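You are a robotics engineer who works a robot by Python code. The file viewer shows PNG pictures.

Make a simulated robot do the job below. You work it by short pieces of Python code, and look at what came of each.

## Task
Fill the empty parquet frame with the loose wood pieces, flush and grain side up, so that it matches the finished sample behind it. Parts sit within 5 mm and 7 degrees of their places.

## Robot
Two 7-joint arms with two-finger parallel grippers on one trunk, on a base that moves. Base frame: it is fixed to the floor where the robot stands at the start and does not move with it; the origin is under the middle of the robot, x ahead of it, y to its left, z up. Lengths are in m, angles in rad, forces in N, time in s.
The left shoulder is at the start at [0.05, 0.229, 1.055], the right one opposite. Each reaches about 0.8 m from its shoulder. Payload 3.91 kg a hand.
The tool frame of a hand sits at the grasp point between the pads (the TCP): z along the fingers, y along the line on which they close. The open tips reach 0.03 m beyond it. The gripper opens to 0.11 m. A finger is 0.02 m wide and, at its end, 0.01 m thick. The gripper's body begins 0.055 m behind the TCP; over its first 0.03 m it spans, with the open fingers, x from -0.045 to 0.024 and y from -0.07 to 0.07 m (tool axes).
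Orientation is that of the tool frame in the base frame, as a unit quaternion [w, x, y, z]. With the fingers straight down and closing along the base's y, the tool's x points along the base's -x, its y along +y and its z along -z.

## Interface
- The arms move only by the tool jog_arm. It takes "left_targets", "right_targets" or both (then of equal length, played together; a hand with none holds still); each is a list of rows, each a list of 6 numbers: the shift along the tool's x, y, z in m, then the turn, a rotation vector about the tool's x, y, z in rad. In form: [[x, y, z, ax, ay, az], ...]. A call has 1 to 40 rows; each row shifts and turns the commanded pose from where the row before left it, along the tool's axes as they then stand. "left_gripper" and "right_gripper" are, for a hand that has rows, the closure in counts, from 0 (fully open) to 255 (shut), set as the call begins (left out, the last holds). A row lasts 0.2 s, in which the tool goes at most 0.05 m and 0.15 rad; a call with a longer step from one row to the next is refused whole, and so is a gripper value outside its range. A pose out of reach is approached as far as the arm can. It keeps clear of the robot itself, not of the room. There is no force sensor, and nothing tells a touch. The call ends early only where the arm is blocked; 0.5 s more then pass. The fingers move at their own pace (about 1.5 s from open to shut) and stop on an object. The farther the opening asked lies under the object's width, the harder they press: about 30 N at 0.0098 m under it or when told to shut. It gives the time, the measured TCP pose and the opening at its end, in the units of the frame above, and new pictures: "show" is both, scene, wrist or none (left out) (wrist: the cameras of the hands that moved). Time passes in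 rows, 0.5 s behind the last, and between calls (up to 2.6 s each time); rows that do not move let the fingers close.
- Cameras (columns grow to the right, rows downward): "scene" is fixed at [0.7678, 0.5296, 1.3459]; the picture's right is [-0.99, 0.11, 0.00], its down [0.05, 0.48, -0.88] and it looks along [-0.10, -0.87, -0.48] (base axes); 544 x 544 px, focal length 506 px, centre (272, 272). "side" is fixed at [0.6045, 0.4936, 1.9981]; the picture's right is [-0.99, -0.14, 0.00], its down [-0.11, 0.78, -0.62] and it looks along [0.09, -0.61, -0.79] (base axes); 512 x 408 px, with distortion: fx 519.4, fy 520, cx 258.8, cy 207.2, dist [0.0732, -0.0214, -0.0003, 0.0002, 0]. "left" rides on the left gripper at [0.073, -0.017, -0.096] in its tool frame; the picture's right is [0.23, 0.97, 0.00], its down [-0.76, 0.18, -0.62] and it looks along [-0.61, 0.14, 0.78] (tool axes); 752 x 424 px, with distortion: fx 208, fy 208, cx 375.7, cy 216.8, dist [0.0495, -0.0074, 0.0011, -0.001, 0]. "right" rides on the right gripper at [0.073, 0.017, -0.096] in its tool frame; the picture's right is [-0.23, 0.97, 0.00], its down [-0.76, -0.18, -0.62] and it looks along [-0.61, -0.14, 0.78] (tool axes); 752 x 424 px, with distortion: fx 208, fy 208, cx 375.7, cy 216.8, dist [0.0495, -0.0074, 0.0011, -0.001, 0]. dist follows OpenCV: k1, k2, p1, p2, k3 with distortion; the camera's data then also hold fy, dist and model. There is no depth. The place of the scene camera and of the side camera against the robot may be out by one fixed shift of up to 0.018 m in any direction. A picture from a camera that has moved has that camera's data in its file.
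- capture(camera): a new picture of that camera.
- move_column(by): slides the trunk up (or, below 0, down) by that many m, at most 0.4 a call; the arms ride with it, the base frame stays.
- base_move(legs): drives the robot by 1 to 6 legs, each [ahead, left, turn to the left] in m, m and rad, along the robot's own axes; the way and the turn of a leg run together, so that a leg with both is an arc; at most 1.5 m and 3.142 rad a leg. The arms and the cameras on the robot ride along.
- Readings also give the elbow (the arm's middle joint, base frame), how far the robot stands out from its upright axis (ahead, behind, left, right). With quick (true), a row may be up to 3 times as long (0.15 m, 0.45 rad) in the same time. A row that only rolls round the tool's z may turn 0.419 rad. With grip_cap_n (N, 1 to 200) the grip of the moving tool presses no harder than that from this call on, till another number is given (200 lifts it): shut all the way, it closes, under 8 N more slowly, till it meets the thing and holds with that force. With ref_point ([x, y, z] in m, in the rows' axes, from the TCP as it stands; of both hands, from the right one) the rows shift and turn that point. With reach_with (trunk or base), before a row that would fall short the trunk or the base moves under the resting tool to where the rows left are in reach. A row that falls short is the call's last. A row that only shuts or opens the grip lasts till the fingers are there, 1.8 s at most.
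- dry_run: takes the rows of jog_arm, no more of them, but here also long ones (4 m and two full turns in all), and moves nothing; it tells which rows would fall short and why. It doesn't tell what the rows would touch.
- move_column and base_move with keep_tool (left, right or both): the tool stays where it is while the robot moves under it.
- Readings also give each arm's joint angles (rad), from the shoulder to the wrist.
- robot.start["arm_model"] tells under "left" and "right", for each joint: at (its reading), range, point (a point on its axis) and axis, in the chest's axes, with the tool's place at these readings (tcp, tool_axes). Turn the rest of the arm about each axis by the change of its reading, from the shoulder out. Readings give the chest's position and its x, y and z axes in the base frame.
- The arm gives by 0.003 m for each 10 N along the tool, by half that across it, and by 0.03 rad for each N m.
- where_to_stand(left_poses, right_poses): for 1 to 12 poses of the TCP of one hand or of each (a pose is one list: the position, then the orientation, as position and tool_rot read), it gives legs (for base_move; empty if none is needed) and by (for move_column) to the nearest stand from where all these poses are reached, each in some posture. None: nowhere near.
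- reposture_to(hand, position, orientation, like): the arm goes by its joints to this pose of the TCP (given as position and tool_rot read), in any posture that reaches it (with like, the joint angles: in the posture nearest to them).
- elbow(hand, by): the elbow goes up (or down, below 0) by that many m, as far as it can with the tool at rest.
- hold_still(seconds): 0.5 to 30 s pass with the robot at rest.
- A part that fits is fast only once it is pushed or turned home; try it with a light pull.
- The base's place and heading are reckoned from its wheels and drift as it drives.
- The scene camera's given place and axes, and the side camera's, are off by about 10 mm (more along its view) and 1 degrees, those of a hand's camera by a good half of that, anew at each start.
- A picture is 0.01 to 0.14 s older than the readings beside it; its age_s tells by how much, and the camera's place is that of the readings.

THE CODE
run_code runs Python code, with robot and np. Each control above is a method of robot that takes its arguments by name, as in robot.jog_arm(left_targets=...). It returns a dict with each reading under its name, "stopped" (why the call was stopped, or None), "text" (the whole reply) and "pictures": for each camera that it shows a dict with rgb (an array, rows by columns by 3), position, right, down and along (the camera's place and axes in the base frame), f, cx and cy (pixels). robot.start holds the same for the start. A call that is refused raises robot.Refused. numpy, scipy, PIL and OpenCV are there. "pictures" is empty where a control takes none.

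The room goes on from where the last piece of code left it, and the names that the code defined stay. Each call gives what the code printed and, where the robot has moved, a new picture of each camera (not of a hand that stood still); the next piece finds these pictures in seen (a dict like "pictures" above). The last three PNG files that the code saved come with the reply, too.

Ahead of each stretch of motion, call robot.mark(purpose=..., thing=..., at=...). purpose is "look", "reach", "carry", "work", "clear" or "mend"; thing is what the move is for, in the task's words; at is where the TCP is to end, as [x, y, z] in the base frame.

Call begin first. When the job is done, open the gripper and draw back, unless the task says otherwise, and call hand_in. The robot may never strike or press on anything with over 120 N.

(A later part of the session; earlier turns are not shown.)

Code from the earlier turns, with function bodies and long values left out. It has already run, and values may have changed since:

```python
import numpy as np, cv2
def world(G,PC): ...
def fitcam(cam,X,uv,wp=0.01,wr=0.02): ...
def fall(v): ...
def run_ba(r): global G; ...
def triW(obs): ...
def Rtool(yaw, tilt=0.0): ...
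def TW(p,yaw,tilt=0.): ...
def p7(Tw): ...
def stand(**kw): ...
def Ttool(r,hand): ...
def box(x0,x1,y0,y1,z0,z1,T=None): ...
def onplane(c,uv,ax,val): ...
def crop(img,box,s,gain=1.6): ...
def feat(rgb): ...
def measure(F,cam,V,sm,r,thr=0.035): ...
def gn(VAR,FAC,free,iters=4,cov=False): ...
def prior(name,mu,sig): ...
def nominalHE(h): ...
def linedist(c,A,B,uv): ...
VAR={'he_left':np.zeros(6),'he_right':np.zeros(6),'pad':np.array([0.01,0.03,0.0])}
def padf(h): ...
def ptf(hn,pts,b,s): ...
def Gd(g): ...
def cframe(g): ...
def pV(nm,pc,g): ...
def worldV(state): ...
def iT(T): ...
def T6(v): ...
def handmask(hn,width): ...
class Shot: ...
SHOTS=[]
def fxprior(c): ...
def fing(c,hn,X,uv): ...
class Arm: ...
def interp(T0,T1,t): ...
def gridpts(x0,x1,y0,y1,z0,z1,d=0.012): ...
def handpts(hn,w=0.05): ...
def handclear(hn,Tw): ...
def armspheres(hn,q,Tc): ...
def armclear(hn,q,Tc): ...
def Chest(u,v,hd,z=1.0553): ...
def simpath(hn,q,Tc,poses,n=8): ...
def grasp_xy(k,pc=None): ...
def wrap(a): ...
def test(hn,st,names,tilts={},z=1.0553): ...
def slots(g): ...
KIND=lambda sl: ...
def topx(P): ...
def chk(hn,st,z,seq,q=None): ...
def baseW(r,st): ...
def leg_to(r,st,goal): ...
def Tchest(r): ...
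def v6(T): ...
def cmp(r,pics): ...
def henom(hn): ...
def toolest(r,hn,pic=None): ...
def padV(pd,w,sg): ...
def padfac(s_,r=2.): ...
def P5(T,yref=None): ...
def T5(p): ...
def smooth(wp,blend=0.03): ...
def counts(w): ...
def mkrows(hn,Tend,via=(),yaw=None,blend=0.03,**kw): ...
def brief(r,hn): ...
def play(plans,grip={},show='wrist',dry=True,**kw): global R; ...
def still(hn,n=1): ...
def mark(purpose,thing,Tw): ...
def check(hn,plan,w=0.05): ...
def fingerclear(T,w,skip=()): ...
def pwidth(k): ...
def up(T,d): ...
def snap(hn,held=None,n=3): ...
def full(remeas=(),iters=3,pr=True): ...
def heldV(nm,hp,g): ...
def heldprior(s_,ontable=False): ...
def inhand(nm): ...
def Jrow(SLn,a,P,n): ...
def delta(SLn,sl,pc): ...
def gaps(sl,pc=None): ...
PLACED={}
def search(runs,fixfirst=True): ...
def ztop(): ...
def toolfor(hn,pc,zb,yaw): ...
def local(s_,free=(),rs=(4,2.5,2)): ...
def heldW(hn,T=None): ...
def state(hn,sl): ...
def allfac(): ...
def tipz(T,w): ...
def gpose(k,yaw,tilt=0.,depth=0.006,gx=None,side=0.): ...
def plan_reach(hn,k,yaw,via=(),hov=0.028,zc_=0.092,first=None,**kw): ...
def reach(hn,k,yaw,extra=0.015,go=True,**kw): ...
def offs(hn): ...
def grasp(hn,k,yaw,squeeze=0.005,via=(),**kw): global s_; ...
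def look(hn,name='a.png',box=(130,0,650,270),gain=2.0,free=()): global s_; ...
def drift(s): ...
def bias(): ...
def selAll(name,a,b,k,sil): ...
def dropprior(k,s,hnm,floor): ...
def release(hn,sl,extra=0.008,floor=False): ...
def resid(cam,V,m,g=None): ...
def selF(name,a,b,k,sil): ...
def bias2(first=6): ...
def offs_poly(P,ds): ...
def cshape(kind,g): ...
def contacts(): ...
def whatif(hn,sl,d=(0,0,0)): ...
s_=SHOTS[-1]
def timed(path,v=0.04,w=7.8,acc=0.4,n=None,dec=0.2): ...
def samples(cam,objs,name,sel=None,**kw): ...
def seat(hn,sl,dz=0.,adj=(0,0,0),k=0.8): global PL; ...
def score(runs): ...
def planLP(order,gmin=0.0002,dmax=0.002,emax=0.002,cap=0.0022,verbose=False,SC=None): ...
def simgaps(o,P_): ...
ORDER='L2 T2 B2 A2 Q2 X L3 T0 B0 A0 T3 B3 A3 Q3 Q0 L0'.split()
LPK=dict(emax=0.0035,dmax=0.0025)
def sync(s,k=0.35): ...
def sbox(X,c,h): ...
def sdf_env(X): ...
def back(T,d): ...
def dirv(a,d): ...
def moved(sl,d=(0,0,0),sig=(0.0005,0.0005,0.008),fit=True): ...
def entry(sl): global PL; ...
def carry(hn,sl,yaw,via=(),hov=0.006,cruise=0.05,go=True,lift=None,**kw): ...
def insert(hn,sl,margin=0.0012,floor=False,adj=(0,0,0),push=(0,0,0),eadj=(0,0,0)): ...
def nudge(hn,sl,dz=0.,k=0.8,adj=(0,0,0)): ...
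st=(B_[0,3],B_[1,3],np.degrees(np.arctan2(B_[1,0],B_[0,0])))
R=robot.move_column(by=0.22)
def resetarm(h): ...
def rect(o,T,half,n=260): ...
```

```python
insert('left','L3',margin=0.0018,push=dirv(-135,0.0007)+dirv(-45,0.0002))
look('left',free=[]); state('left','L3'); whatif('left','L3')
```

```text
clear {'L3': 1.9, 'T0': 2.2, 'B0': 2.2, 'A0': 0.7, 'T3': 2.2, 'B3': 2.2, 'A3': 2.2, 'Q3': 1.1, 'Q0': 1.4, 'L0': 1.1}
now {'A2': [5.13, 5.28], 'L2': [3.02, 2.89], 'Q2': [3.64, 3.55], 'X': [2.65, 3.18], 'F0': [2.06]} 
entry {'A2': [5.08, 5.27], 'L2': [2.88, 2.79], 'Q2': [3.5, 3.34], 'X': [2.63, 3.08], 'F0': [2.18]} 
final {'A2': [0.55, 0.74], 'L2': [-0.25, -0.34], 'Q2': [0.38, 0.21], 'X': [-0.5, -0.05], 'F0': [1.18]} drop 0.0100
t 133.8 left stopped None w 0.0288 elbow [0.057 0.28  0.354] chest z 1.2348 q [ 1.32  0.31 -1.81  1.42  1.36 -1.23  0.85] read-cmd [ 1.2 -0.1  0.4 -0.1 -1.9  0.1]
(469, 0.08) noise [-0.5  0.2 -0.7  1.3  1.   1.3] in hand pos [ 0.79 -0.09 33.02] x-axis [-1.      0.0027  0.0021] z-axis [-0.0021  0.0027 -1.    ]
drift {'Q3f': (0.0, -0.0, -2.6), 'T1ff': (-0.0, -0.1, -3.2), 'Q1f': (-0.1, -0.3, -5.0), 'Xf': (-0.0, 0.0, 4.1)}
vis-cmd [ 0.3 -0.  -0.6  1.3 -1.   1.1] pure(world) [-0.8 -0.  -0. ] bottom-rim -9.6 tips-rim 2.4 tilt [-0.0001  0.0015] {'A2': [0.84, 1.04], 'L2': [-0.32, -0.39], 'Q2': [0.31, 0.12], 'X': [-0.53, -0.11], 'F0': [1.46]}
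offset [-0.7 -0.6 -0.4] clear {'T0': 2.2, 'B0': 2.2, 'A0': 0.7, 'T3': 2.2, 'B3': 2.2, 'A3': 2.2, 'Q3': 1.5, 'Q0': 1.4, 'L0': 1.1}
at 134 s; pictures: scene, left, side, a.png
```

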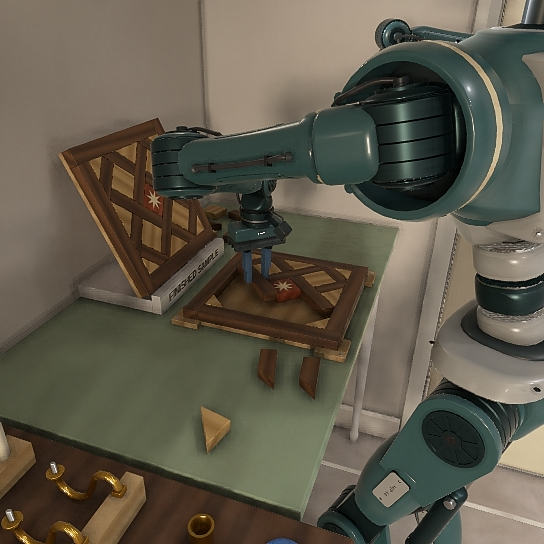

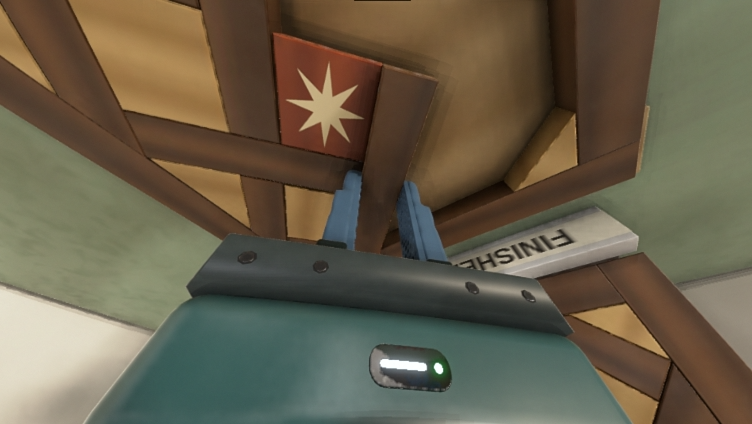

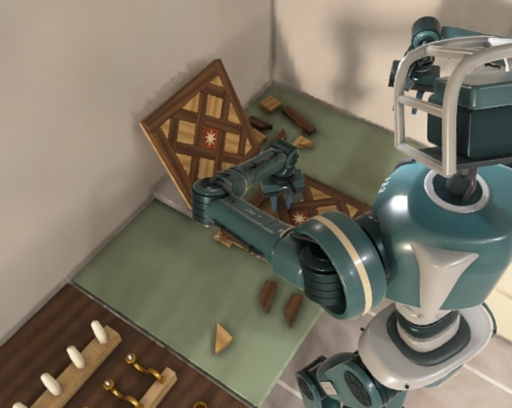

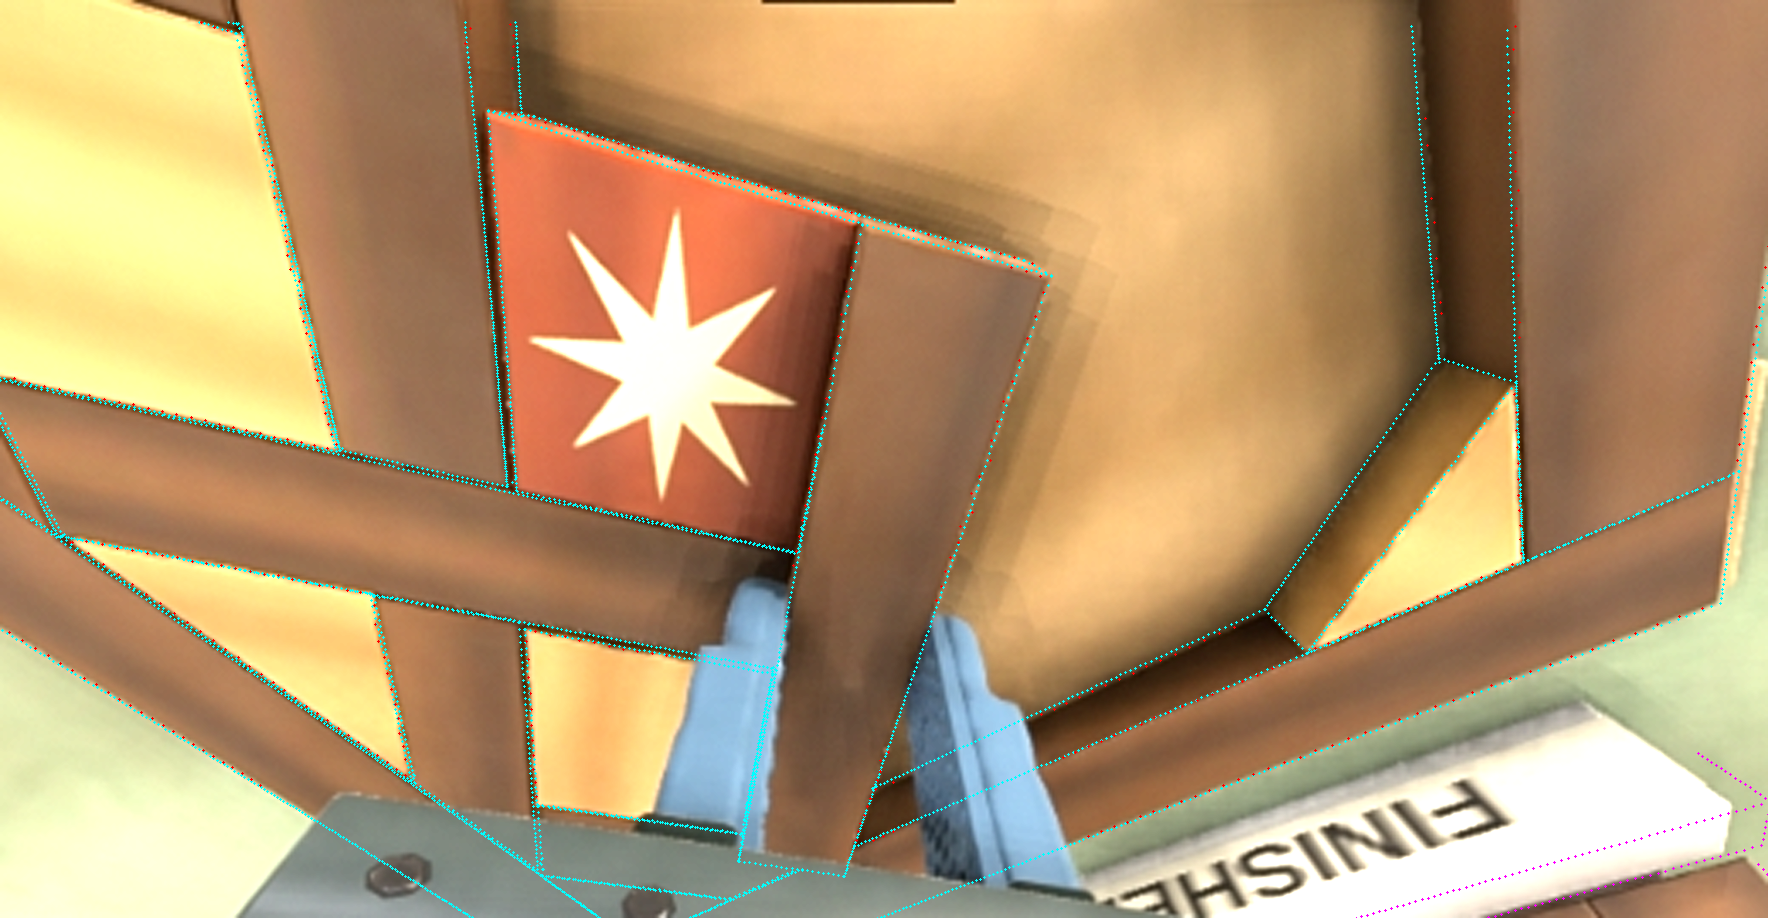

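```python
moved('X',dirv(-135,0.0003),sig=(0.0003,0.0003,0.006)); moved('L2',dirv(-135,0.0003),sig=(0.0002,0.0002,0.0015))
sync(s_); release('left','L3',0.008)
print(np.degrees(VAR['T2'][2]),cshape('T',VAR['G']),pwidth('T2'))
def tipz_(k,**kw):
    Tg,y=gpose(k,**kw); return Tg
import re
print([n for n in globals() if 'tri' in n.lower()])
for o in SHOTS:
    if o.held and o.held[0]=='T': print(o.id,o.held,inhand(o.held),o.width)
```

```text
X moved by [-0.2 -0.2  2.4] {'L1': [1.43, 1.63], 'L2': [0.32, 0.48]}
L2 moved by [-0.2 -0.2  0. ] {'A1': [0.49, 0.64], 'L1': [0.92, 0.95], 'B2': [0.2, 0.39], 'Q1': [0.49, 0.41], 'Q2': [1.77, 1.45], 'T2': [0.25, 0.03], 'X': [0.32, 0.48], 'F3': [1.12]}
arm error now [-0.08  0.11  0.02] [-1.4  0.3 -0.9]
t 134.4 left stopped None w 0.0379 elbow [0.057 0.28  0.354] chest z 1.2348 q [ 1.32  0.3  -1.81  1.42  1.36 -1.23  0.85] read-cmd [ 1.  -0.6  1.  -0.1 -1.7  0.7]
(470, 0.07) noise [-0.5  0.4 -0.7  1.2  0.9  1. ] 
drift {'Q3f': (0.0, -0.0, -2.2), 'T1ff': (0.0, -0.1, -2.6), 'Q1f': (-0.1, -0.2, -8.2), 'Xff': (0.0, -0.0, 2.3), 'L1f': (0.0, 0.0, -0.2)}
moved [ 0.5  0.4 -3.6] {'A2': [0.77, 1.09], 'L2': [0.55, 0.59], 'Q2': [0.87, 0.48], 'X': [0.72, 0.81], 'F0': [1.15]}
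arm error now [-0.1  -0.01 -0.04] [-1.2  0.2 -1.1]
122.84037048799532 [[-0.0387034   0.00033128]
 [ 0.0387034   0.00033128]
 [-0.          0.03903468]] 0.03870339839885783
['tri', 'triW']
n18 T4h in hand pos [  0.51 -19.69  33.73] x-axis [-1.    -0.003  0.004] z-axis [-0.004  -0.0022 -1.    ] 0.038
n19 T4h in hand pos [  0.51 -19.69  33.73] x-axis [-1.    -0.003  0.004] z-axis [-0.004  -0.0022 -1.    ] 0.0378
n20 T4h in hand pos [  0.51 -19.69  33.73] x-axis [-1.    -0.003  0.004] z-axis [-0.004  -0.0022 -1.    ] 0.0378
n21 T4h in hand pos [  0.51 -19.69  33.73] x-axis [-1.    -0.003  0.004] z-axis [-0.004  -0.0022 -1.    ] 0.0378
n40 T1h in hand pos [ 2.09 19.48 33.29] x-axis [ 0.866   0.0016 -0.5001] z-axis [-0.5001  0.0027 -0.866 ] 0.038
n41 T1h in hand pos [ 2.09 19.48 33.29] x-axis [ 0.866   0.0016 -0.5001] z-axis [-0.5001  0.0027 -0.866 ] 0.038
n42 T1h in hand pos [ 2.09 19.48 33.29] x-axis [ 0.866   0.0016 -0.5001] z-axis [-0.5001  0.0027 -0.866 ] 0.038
at 134 s; pictures: scene, left, side, b.png
```

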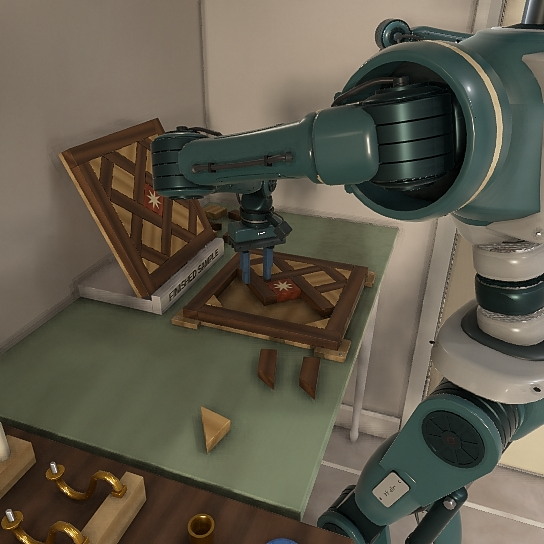

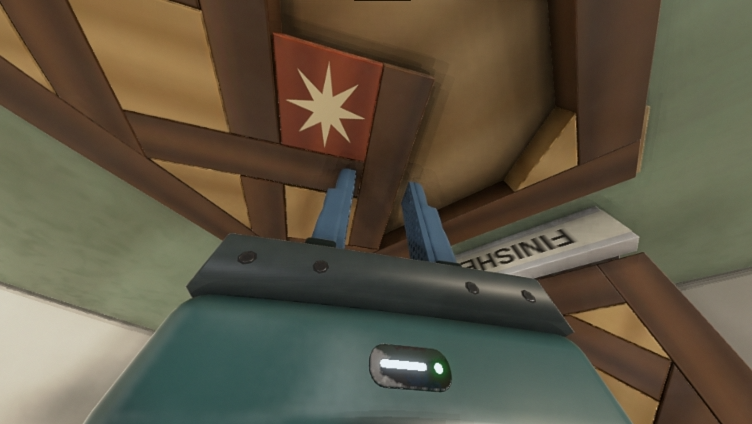

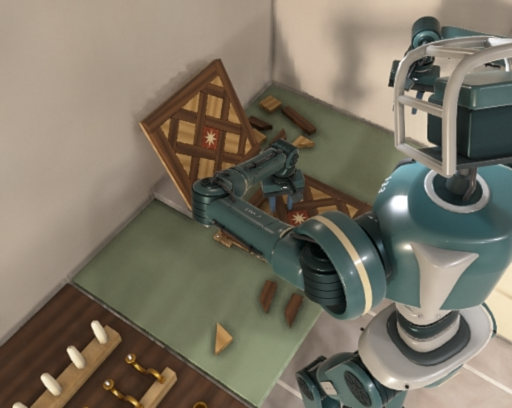

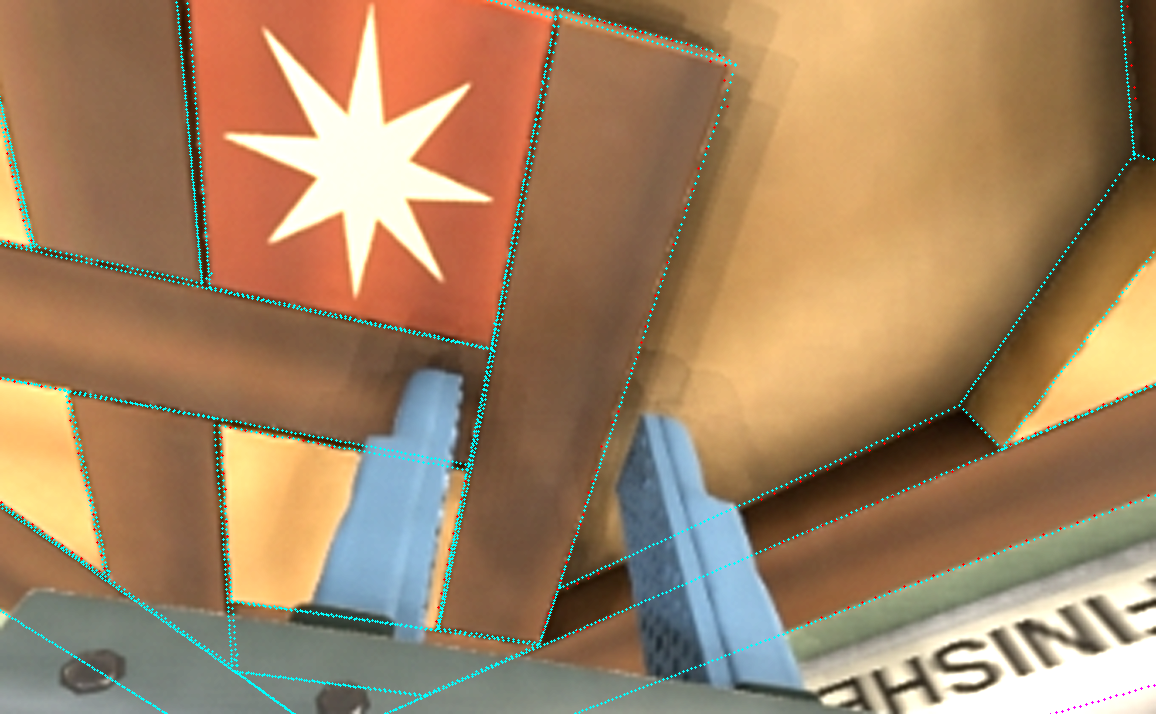

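```python
sd=full([],pr=True)
import itertools,random,time
rest=[s for s in ORDER if s not in PLACED]; print(rest); SC=contacts()
def score(o):
    c=planLP(o,verbose=None,SC=SC,**LPK); return float(np.exp(-2*np.minimum(c,2.2)).sum()),c
def okord(o): return sorted(x[0].replace('A','S').replace('B','S') for x in o[:3])==['S','S','T']
best={}; t0=time.time()
for run in range(10):
    o=list(rest)
    if run:
        while True:
            random.shuffle(o)
            if okord(o): break
    sc,c=score(o)
    for it in range(150):
        p=list(o); i,j=random.sample(range(9),2)
        if random.random()<0.5: p.insert(j,p.pop(i))
        else: p[i],p[j]=p[j],p[i]
        if not okord(p): continue
        s2,c2=score(p)
        if s2<=sc+1e-4: o,sc,c=p,s2,c2
    best[tuple(o)]=(sc,c)
    if time.time()-t0>45: break
print(score(rest))
for o,(sc,c) in sorted(best.items(),key=lambda x:x[1][0]): print('%.3f'%sc,' '.join('%s:%.1f'%z for z in zip(o,c)))
```

```text
G [ 55.96  29.82   0.74  20.22   8.76 243.41  32.23  39.6    0.41   0.17   0.1    0.17   1.5    0.26  -0.01] [0.06 0.07 0.07 0.08 0.06 0.09 0.02 0.07 0.06 0.01 0.03 0.06 0.1  0.06 0.04]
st1 [ 631.43 -388.27  799.59 -454.6 ] [0.07 0.08 0.23 0.32]
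he_left [ -1.6    1.27 -10.09  -5.6  -10.49   7.04] [0.07 0.16 0.18 0.31 0.33 0.32]
he_right [-1.49  1.31  3.64 -8.41 12.18  6.63] [0.07 0.16 0.19 0.39 0.36 0.37]
pad [ 9.54 29.8   0.67] [0.08 0.26 0.05]
['T0', 'B0', 'A0', 'T3', 'B3', 'A3', 'Q3', 'Q0', 'L0']
(0.6113827126102047, array([2.2       , 2.2       , 0.71432368, 2.2       , 2.2       , 2.2       , 1.06921613, 1.34838601, 1.03931721]))
0.544 A0:0.7 T3:2.2 B3:2.2 A3:2.2 Q0:2.2 B0:2.2 T0:2.2 L0:1.1 Q3:1.1
0.544 T3:2.2 B3:2.2 A0:0.7 A3:2.2 Q0:2.2 B0:2.2 T0:2.2 L0:1.1 Q3:1.1
0.611 T0:2.2 B0:2.2 A0:0.7 Q0:1.3 T3:2.2 B3:2.2 A3:2.2 L0:1.0 Q3:1.1
0.611 T0:2.2 B0:2.2 A0:0.7 T3:2.2 B3:2.2 A3:2.2 Q0:1.3 Q3:1.1 L0:1.0
0.611 T0:2.2 B0:2.2 A0:0.7 T3:2.2 B3:2.2 Q0:1.3 A3:2.2 Q3:1.1 L0:1.0
0.611 T0:2.2 B0:2.2 A0:0.7 T3:2.2 B3:2.2 Q0:1.3 Q3:2.2 L0:1.0 A3:1.1
0.611 T0:2.2 B0:2.2 A0:0.7 T3:2.2 B3:2.2 Q3:2.2 A3:1.1 Q0:1.3 L0:1.0
0.623 B0:2.2 T3:2.2 B3:2.2 Q3:2.2 T0:1.8 L0:1.1 A3:1.1 Q0:1.3 A0:0.7
0.627 T3:2.2 B0:2.2 B3:2.2 T0:1.8 Q3:2.2 L0:1.1 A0:0.7 A3:1.1 Q0:1.3
at 134 s; pictures: none, as the robot has not moved
```

```python
SL=slots(VAR['G'])
chk('left',st,1.2335,[('T2',-57,0,'T3',-90),('S4',-81,-12,'B3',-135),('S3',-75,0,'A0',45)],q=np.array(R['left_joint angles']))
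for s2,z in(((-0.38,0.05,36),1.13),):
    chk('right',s2,z,[('S5',-2,15,'A3',-45),('Q4',-9,15,'Q0',-45),('S6',-90,0,'B0',-225),('T3',-139,0,'T0',-180),('L3',-18,0,'L0',45),('Q2',-11,15,'Q3',-45)])
```

```text
left (np.float64(-0.38029603802007766), np.float64(0.15769647611683763), np.float64(-25.923924603443485)) 1.2335 shoulder [-0.235  0.342  0.434]
   T2 yaw  -57 err 0.000 q [ 1.3  1.6 -2.2  2.3  0.9 -0.9  0.4] arm [0.26 0.44 0.19 0.21 0.15] hand [0.294 0.475 0.147 0.125]
   T3 yaw  -90 err 0.000 q [ 1.4  0.3 -1.9  1.3  1.5 -1.2 -0.1] arm [0.25 0.44 0.15 0.17 0.17] hand [0.244 0.448 0.082 0.058]
   S4 yaw  -81 err 0.000 q [ 1.3  0.7 -2.2  2.3  1.  -1.3  0.9] arm [0.25 0.44 0.15 0.19 0.14] hand [0.267 0.469 0.119 0.097]
   B3 yaw -135 err 0.000 q [ 1.5  0.3 -2.   1.4  1.4 -1.2 -0.7] arm [0.26 0.45 0.18 0.19 0.16] hand [0.253 0.456 0.092 0.068]
   S3 yaw  -75 err 0.000 q [ 1.3  1.  -2.2  2.3  0.9 -1.1  0.7] arm [0.26 0.45 0.18 0.2  0.15] hand [0.269 0.479 0.12  0.099]
   A0 yaw   45 err 0.000 q [ 1.1  0.5 -1.8  2.1  1.  -1.4  2.9] arm [0.27 0.53 0.27 0.28 0.17] hand [0.398 0.487 0.257 0.235]
right (-0.38, 0.05, 36) 1.13 shoulder [-0.205 -0.106  0.331]
   S5 yaw   -2 err 0.000 q [ 1.1  1.5 -1.4  1.3 -1.6  1.  -2.7] arm [0.08 0.06 0.07 0.16 0.14] hand [0.052 0.164 0.004 0.052]
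   A3 yaw  -45 err 0.000 q [ 1.2  0.9 -1.4  2.  -2.   1.8 -0.6] arm [0.08 0.07 0.06 0.16 0.15] hand [ 0.074  0.2   -0.013  0.051]
   Q4 yaw   -9 err 0.000 q [ 1.1  1.6 -1.4  1.5 -1.8  1.1 -2.3] arm [0.11 0.07 0.02 0.13 0.14] hand [ 0.081  0.227 -0.013  0.011]
   Q0 yaw  -45 err 0.000 q [ 1.1  0.8 -1.5  2.4 -2.   1.9 -0.1] arm [0.11 0.06 0.03 0.14 0.12] hand [ 0.115  0.254 -0.013  0.051]
   S6 yaw  -90 err 0.002 q [ 1.   1.7 -1.4  1.6 -1.5  1.2 -1.1] arm [0.13 0.05 0.07 0.15 0.13] hand [0.126 0.204 0.007 0.054]
   B0 yaw -225 err 0.000 q [ 1.1  0.9 -1.3  2.3 -1.9  1.7  2.8] arm [0.13 0.05 0.08 0.15 0.13] hand [0.147 0.234 0.041 0.058]
   T3 yaw -139 err 0.000 q [ 1.   1.9 -1.5  1.8 -1.5  1.1 -0.2] arm [0.19 0.03 0.13 0.16 0.14] hand [0.148 0.153 0.067 0.099]
   T0 yaw -180 err 0.000 q [ 1.   0.9 -1.3  2.2 -1.9  1.7  1.9] arm [0.19 0.03 0.14 0.15 0.13] hand [0.162 0.19  0.069 0.09 ]
   L3 yaw  -18 err 0.000 q [ 1.   1.8 -1.5  1.3 -1.3  1.1 -2.7] arm [0.13 0.04 0.14 0.16 0.14] hand [0.136 0.07  0.07  0.064]
   L0 yaw   45 err 0.000 q [ 1.   1.1 -1.3  2.3 -1.9  1.6 -2.1] arm [0.13 0.03 0.14 0.18 0.15] hand [0.159 0.113 0.091 0.075]
   Q2 yaw  -11 err 0.000 q [ 0.9  1.5 -1.3  0.9 -1.4  1.  -3. ] arm [0.06 0.05 0.11 0.19 0.14] hand [0.033 0.061 0.037 0.057]
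   Q3 yaw  -45 err 0.000 q [ 1.   0.9 -1.2  2.2 -2.1  1.9 -0.6] arm [0.06 0.05 0.09 0.16 0.13] hand [0.06  0.104 0.005 0.051]
at 134 s; pictures: none, as the robot has not moved
```

```python
ORDER='T3 B3 A0 A3 Q0 B0 T0 L0 Q3'.split()
pl=reach('left','T2',-57,go=False); d=robot.dry_run(left_targets=pl[0])['text']; print(d)
assert 'every row' in d
reach('left','T2',-57); look('left',free=['T2'])
```

```text
check left 13 rows; err 0.000 q [ 1.35  1.69 -2.14  2.35  0.98 -1.02  0.27] elbow [-0.121  0.629  0.429] arm [0.267 0.439 0.194 0.211 0.177] hand [0.286 0.435 0.129 0.105]
fingers {'T2': 0.0053}
every row is in reach
check left 13 rows; err 0.000 q [ 1.35  1.69 -2.14  2.35  0.98 -1.02  0.27] elbow [-0.121  0.629  0.429] arm [0.267 0.439 0.194 0.211 0.177] hand [0.286 0.435 0.129 0.105]
fingers {'T2': 0.0053}
t 137.4 left stopped None w 0.0533 elbow [-0.118  0.626  0.427] chest z 1.2354 q [ 1.29  1.68 -2.09  2.35  0.96 -1.01  0.29] read-cmd [ 0.4  0.1  1.9 -2.7 -0.2 -1.5]
(137, 0.13) noise [-0.2 -0.4 -0.5  1.  -0.2  0.3]
at 137 s; pictures: scene, left, side, a.png
```

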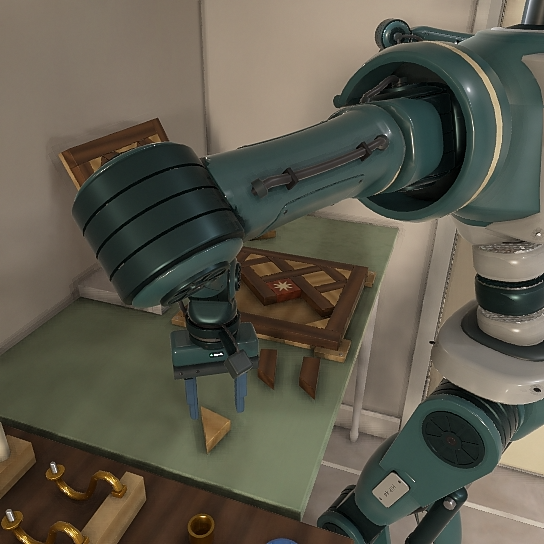

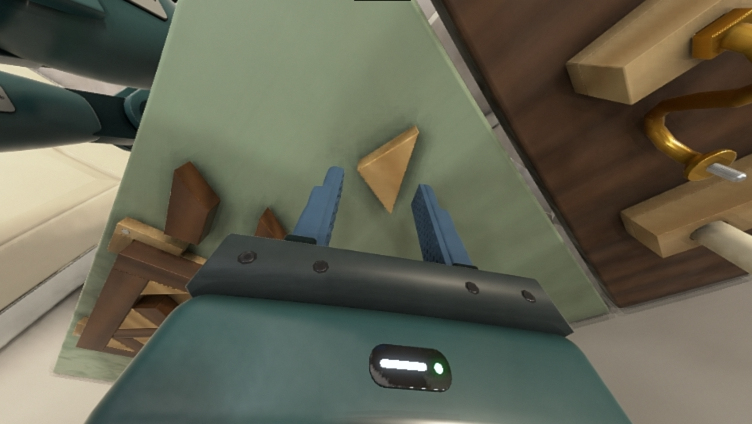

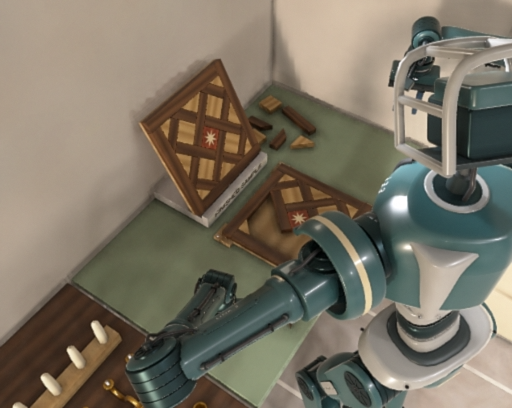

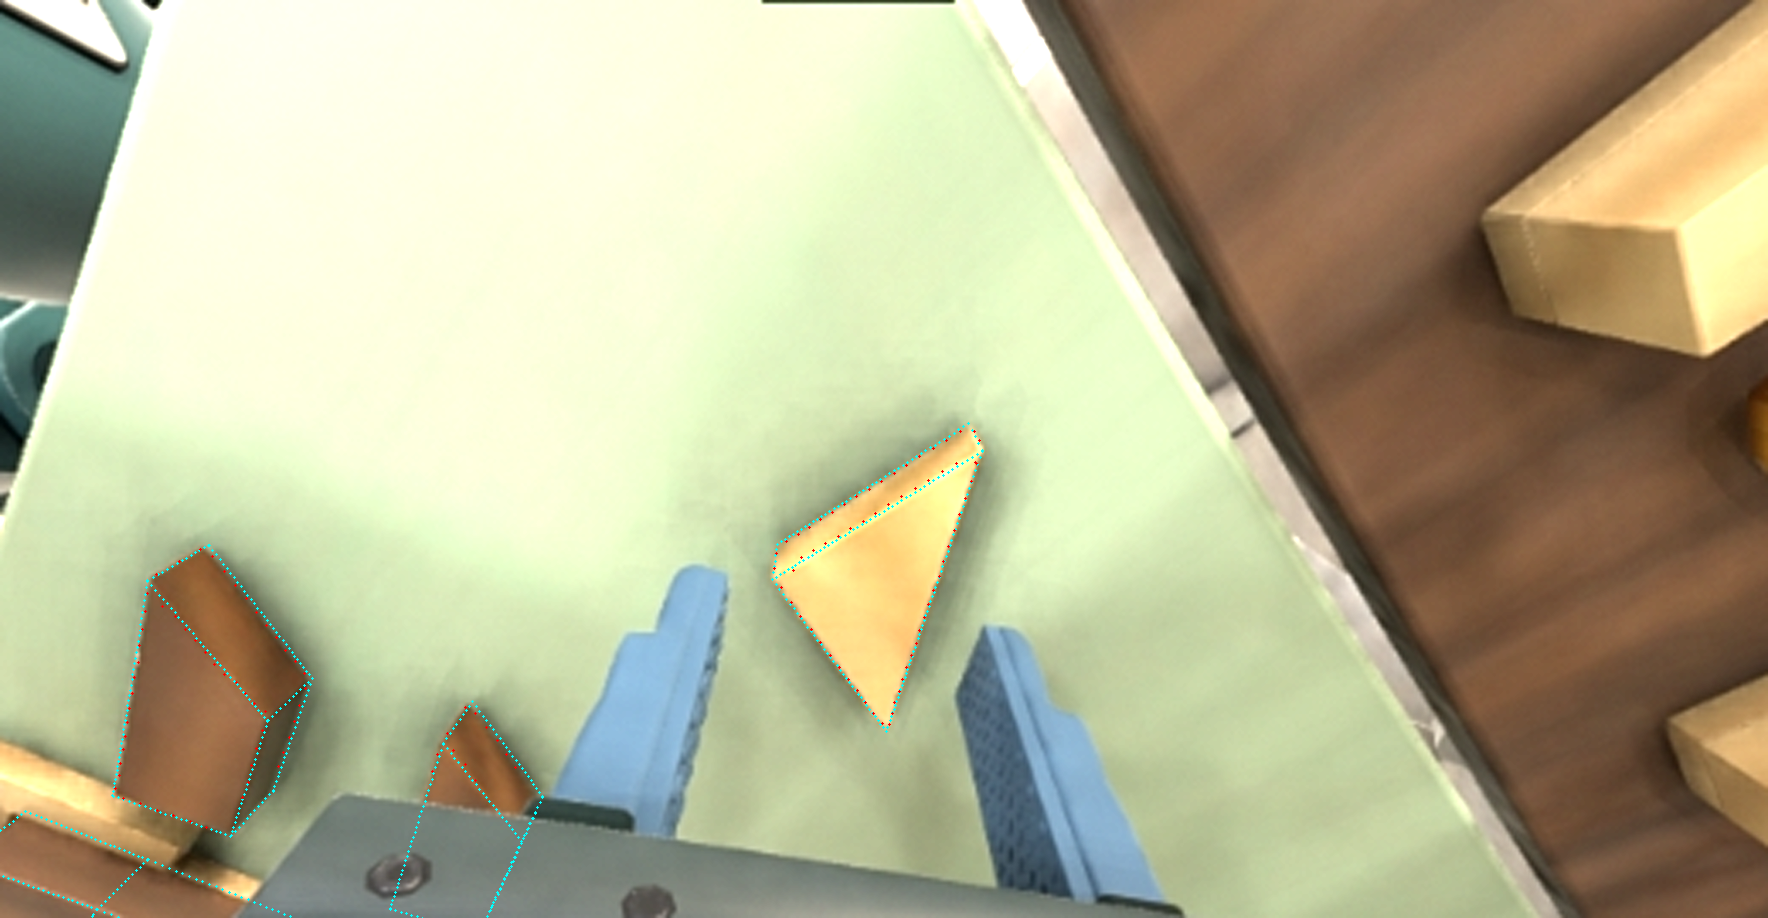

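```python
grasp('left','T2',-57)
pl=carry('left','T3',-90,go=False); print(robot.dry_run(left_targets=pl[0])['text'])
```

```text
arm error now [-0.55 -0.06 -0.86] [ 1.1 -0.3  1.2]
fingers {'T2': 0.0052}
t 138.5 left stopped None w 0.0533 elbow [-0.099  0.62   0.421] chest z 1.2354 q [ 1.24  1.61 -2.13  2.28  0.9  -0.93  0.36] read-cmd [ 0.   0.1 -0.  -1.5  0.9 -1.6]
t 139.2 left stopped None w 0.0378 elbow [-0.099  0.62   0.421] chest z 1.2354 q [ 1.24  1.61 -2.13  2.28  0.9  -0.93  0.36] read-cmd [ 0.1  0.2 -0.  -2.   0.7 -1.2]
(127, 0.1) in hand pos [-0.08 19.69 34.18] x-axis [1.     0.0023 0.0005] z-axis [ 0.0005  0.0006 -1.    ] width 0.0387
arm error now [-0.18  0.01 -0.07] [ 1.2 -0.9  1.8]
clear {'T3': 2.2, 'B3': 2.2, 'A0': 0.7, 'A3': 2.2, 'Q0': 2.2, 'B0': 2.2, 'T0': 2.2, 'L0': 1.1, 'Q3': 1.1}
entry {'L3': [3.34, 3.1], 'F0': [3.31, 3.31]}
check left 15 rows; err 0.000 q [ 1.37  0.33 -1.81  1.34  1.45 -1.23 -0.06] elbow [0.063 0.286 0.371] arm [0.252 0.445 0.159 0.191 0.165] hand [0.248 0.453 0.095 0.072]
piece passes {}
every row is in reach
at 139 s; pictures: scene, left, side, b.png
```

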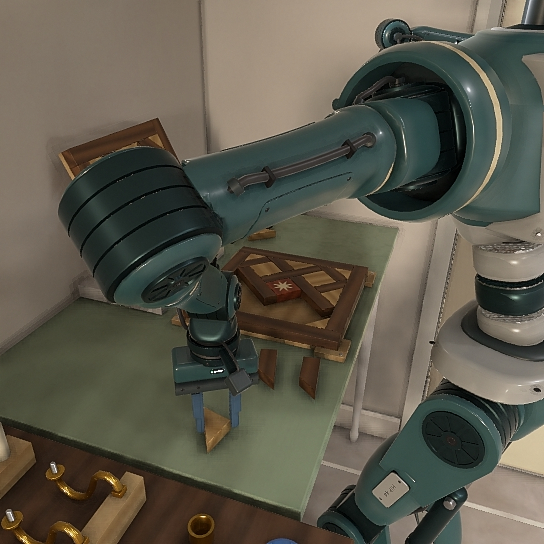

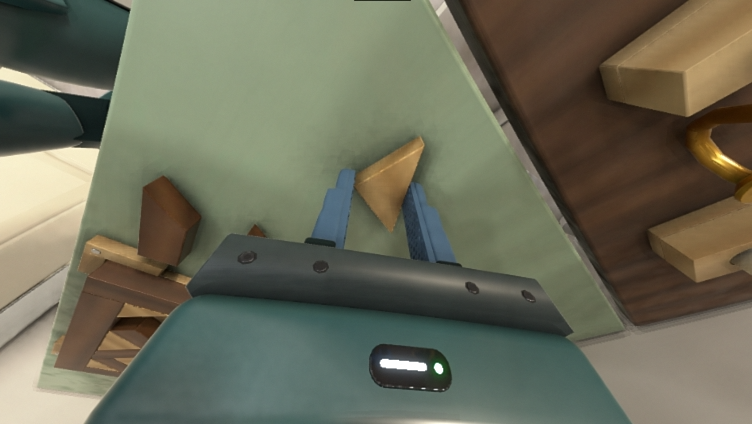

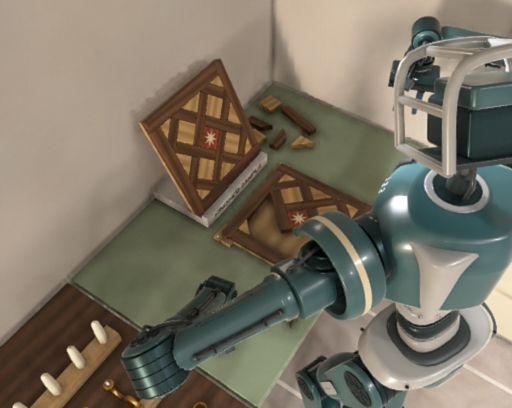

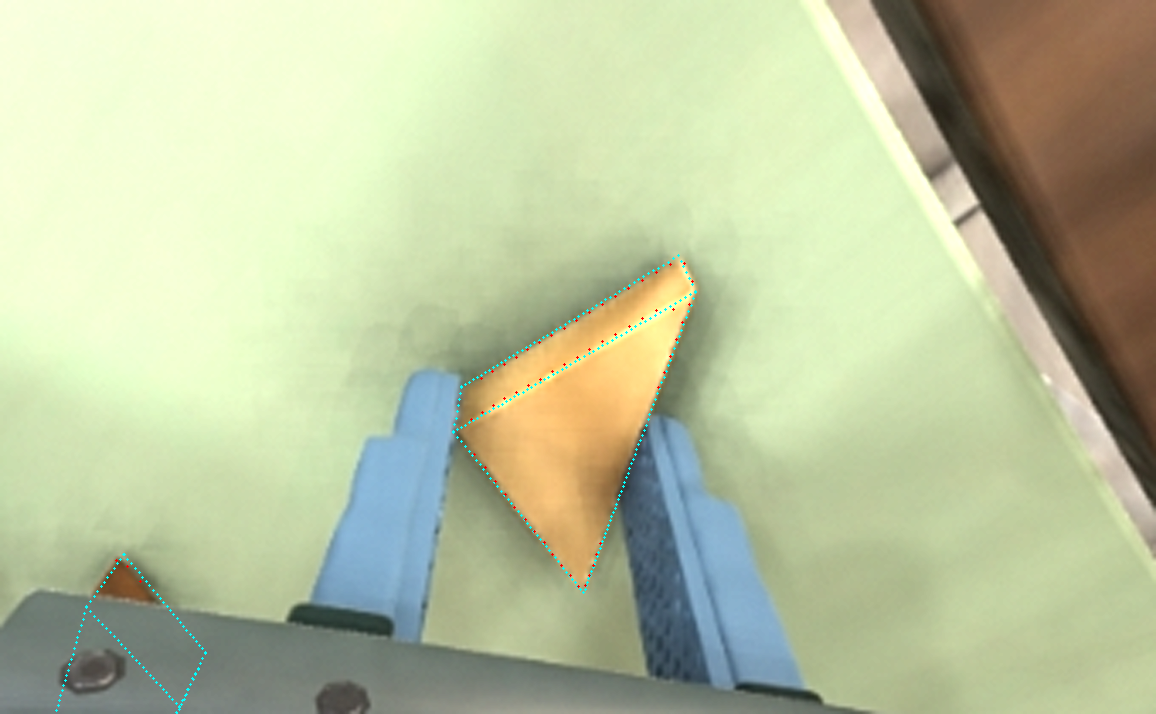

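```python
carry('left','T3',-90); look('left',free=list(PLACED.values()),gain=1.6); sync(s_); state('left','T3')
```

```text
clear {'T3': 2.2, 'B3': 2.2, 'A0': 0.7, 'A3': 2.2, 'Q0': 2.2, 'B0': 2.2, 'T0': 2.2, 'L0': 1.1, 'Q3': 1.1}
entry {'L3': [3.34, 3.1], 'F0': [3.31, 3.31]}
check left 15 rows; err 0.000 q [ 1.37  0.33 -1.81  1.34  1.45 -1.23 -0.06] elbow [0.063 0.286 0.371] arm [0.252 0.445 0.159 0.191 0.165] hand [0.248 0.453 0.095 0.072]
piece passes {}
t 142.6 left stopped None w 0.0377 elbow [0.063 0.287 0.365] chest z 1.2324 q [ 1.38  0.33 -1.81  1.34  1.45 -1.24 -0.05] read-cmd [-0.6  0.1  0.8  2.2  0.8 -3. ]
(507, 0.08) noise [0.4 0.4 0.1 3.8 0.8 0.2] in hand pos [-0.18 19.6  34.15] x-axis [1.     0.0031 0.0004] z-axis [ 0.0004  0.0008 -1.    ]
drift {'T4f': (0.0, 0.1, -1.4), 'Q3f': (0.0, -0.1, -1.3), 'L4f': (-0.0, -0.0, -9.9), 'Q1f': (0.2, 0.1, -1.8), 'Xff': (-0.1, 0.1, 1.7), 'L1f': (-0.6, -0.5, -3.9)}
arm error now [ 0.15 -0.29 -0.84] [1.1 5.1 3. ]
vis-cmd [-0.2  0.3  0.5  5.1  1.1 -3. ] pure(world) [-0.4 -0.5 -1.3] bottom-rim 4.8 tips-rim 18.0 tilt [ 0.006  -0.0017] {'L3': [3.35, 3.01], 'F0': [2.99, 3.19]}
at 143 s; pictures: scene, left, side, a.png
```

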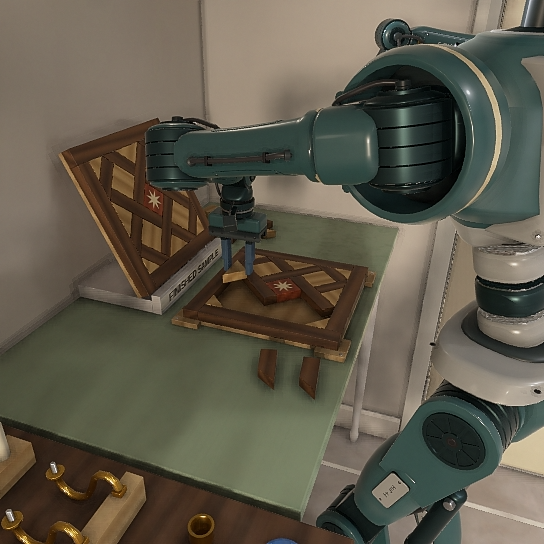

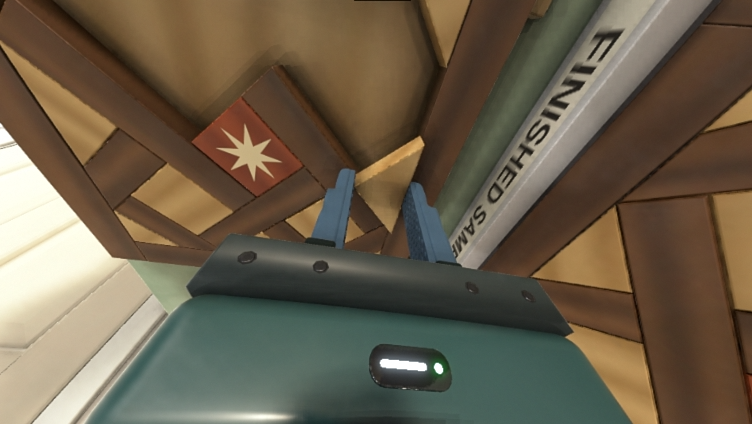

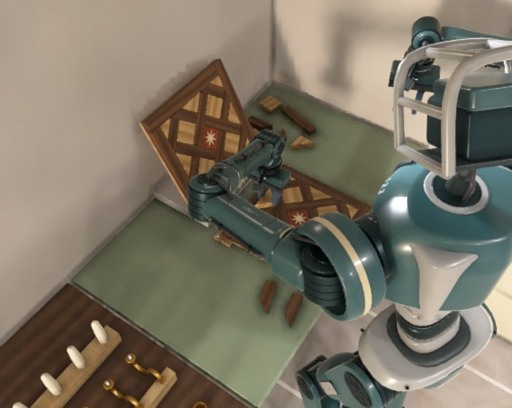

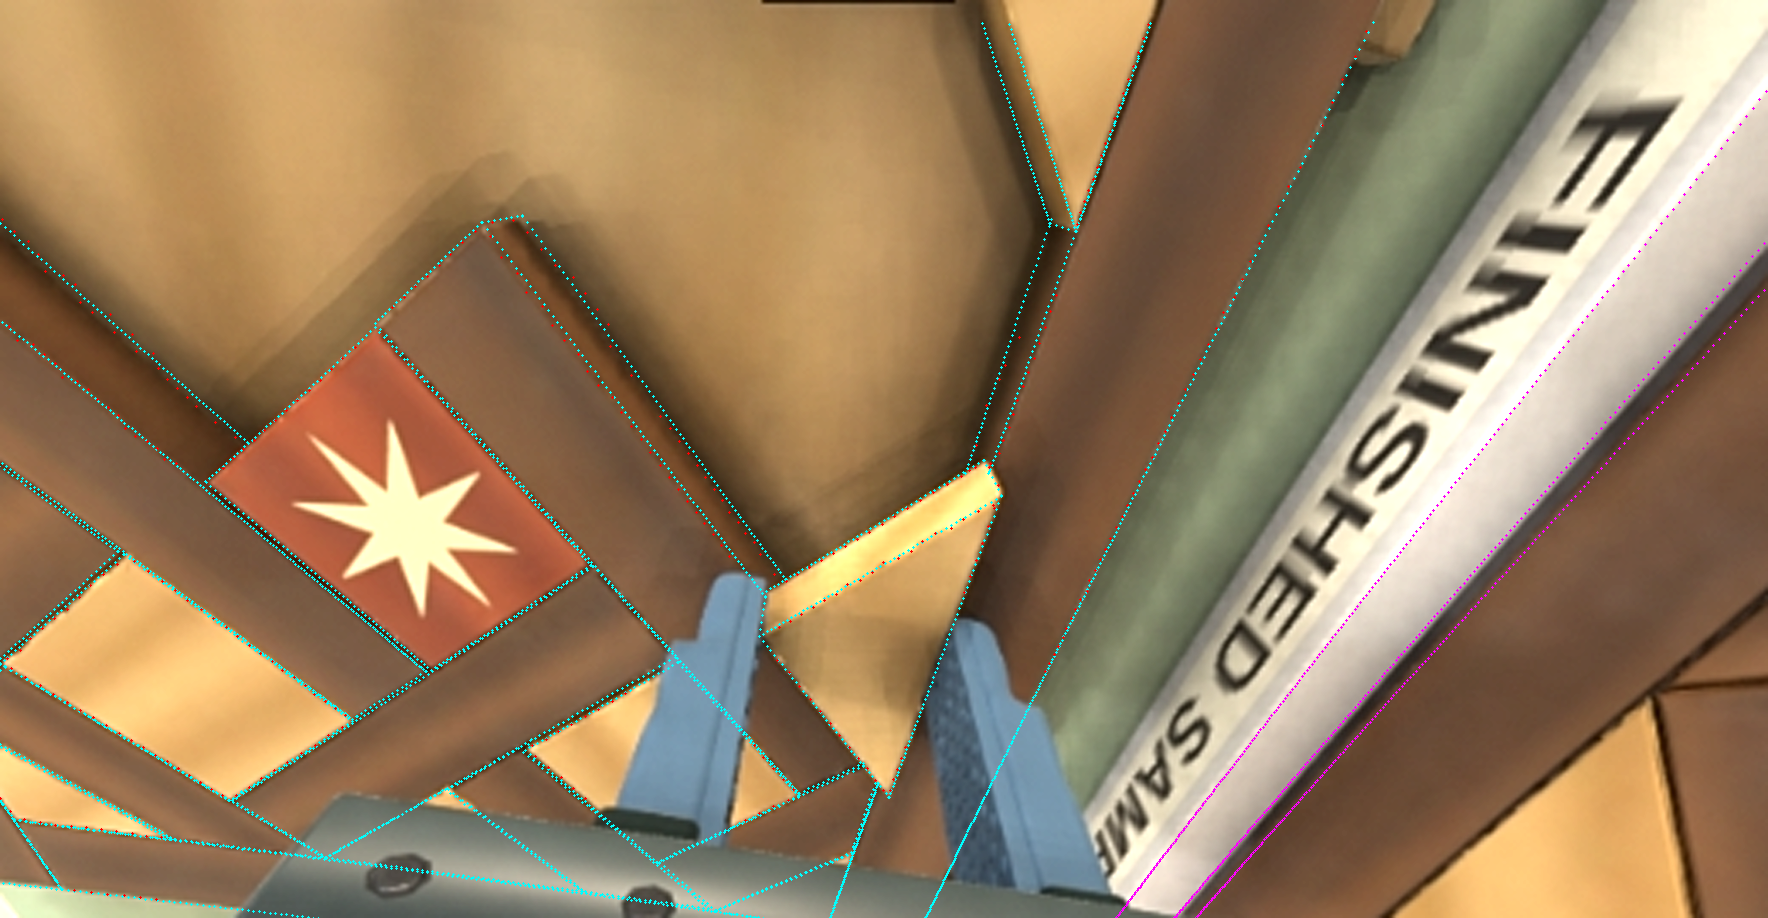

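```python
pc,en=entry('T3'); print(gaps('T3',pc),(delta(SL,'T3',pc)*1e3).round(1))
insert('left','T3',margin=0.0018,push=dirv(-90,0.0006))
look('left',free=[]); state('left','T3'); whatif('left','T3')
```

```text
clear {'T3': 2.2, 'B3': 2.2, 'A0': 0.7, 'A3': 2.2, 'Q0': 2.2, 'B0': 2.2, 'T0': 2.2, 'L0': 1.1, 'Q3': 1.1}
{'L3': [2.01, 1.81], 'F0': [0.36, 0.36]} [0.  0.5 0. ]
clear {'T3': 2.2, 'B3': 2.2, 'A0': 0.7, 'A3': 2.2, 'Q0': 2.2, 'B0': 2.2, 'T0': 2.2, 'L0': 1.1, 'Q3': 1.1}
now {'L3': [3.3, 3.12], 'F0': [3.19, 3.15]} 
entry {'L3': [3.25, 3.05], 'F0': [3.39, 3.39]} 
final {'L3': [1.58, 1.38], 'F0': [0.36, 0.36]} drop 0.0088
t 143.9 left stopped None w 0.0377 elbow [0.057 0.276 0.361] chest z 1.2324 q [ 1.34  0.3  -1.82  1.28  1.44 -1.22 -0.08] read-cmd [-0.1 -0.8 -1.1  2.7  1.  -2.9]
(476, 0.1) noise [ 0.5  0.5  0.2  3.1  0.1 -0.2] in hand pos [-0.21 19.57 34.13] x-axis [1.     0.0031 0.0002] z-axis [ 0.0002  0.0012 -1.    ]
drift {'T4f': (0.1, -0.1, -1.1), 'Q3f': (-0.0, -0.0, -1.5), 'L4f': (-0.0, -0.0, -10.7), 'Q1f': (0.2, 0.2, -2.0), 'Xff': (-0.0, 0.0, 1.9), 'L1f': (-0.5, -0.4, -1.4)}
vis-cmd [ 0.1  0.2 -0.4  6.2  1.1 -3.2] pure(world) [-0.5 -0.2 -0.3] bottom-rim -11.1 tips-rim 2.1 tilt [ 0.0066 -0.0013] {'L3': [1.7, 1.32], 'F0': [0.33, 0.57]}
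offset [-0.1  0.1  3.1] clear {'B3': 2.2, 'A0': 0.7, 'A3': 2.2, 'Q0': 2.2, 'B0': 2.2, 'T0': 2.2, 'L0': 1.1, 'Q3': 1.1}
at 144 s; pictures: scene, left, side, a.png
```

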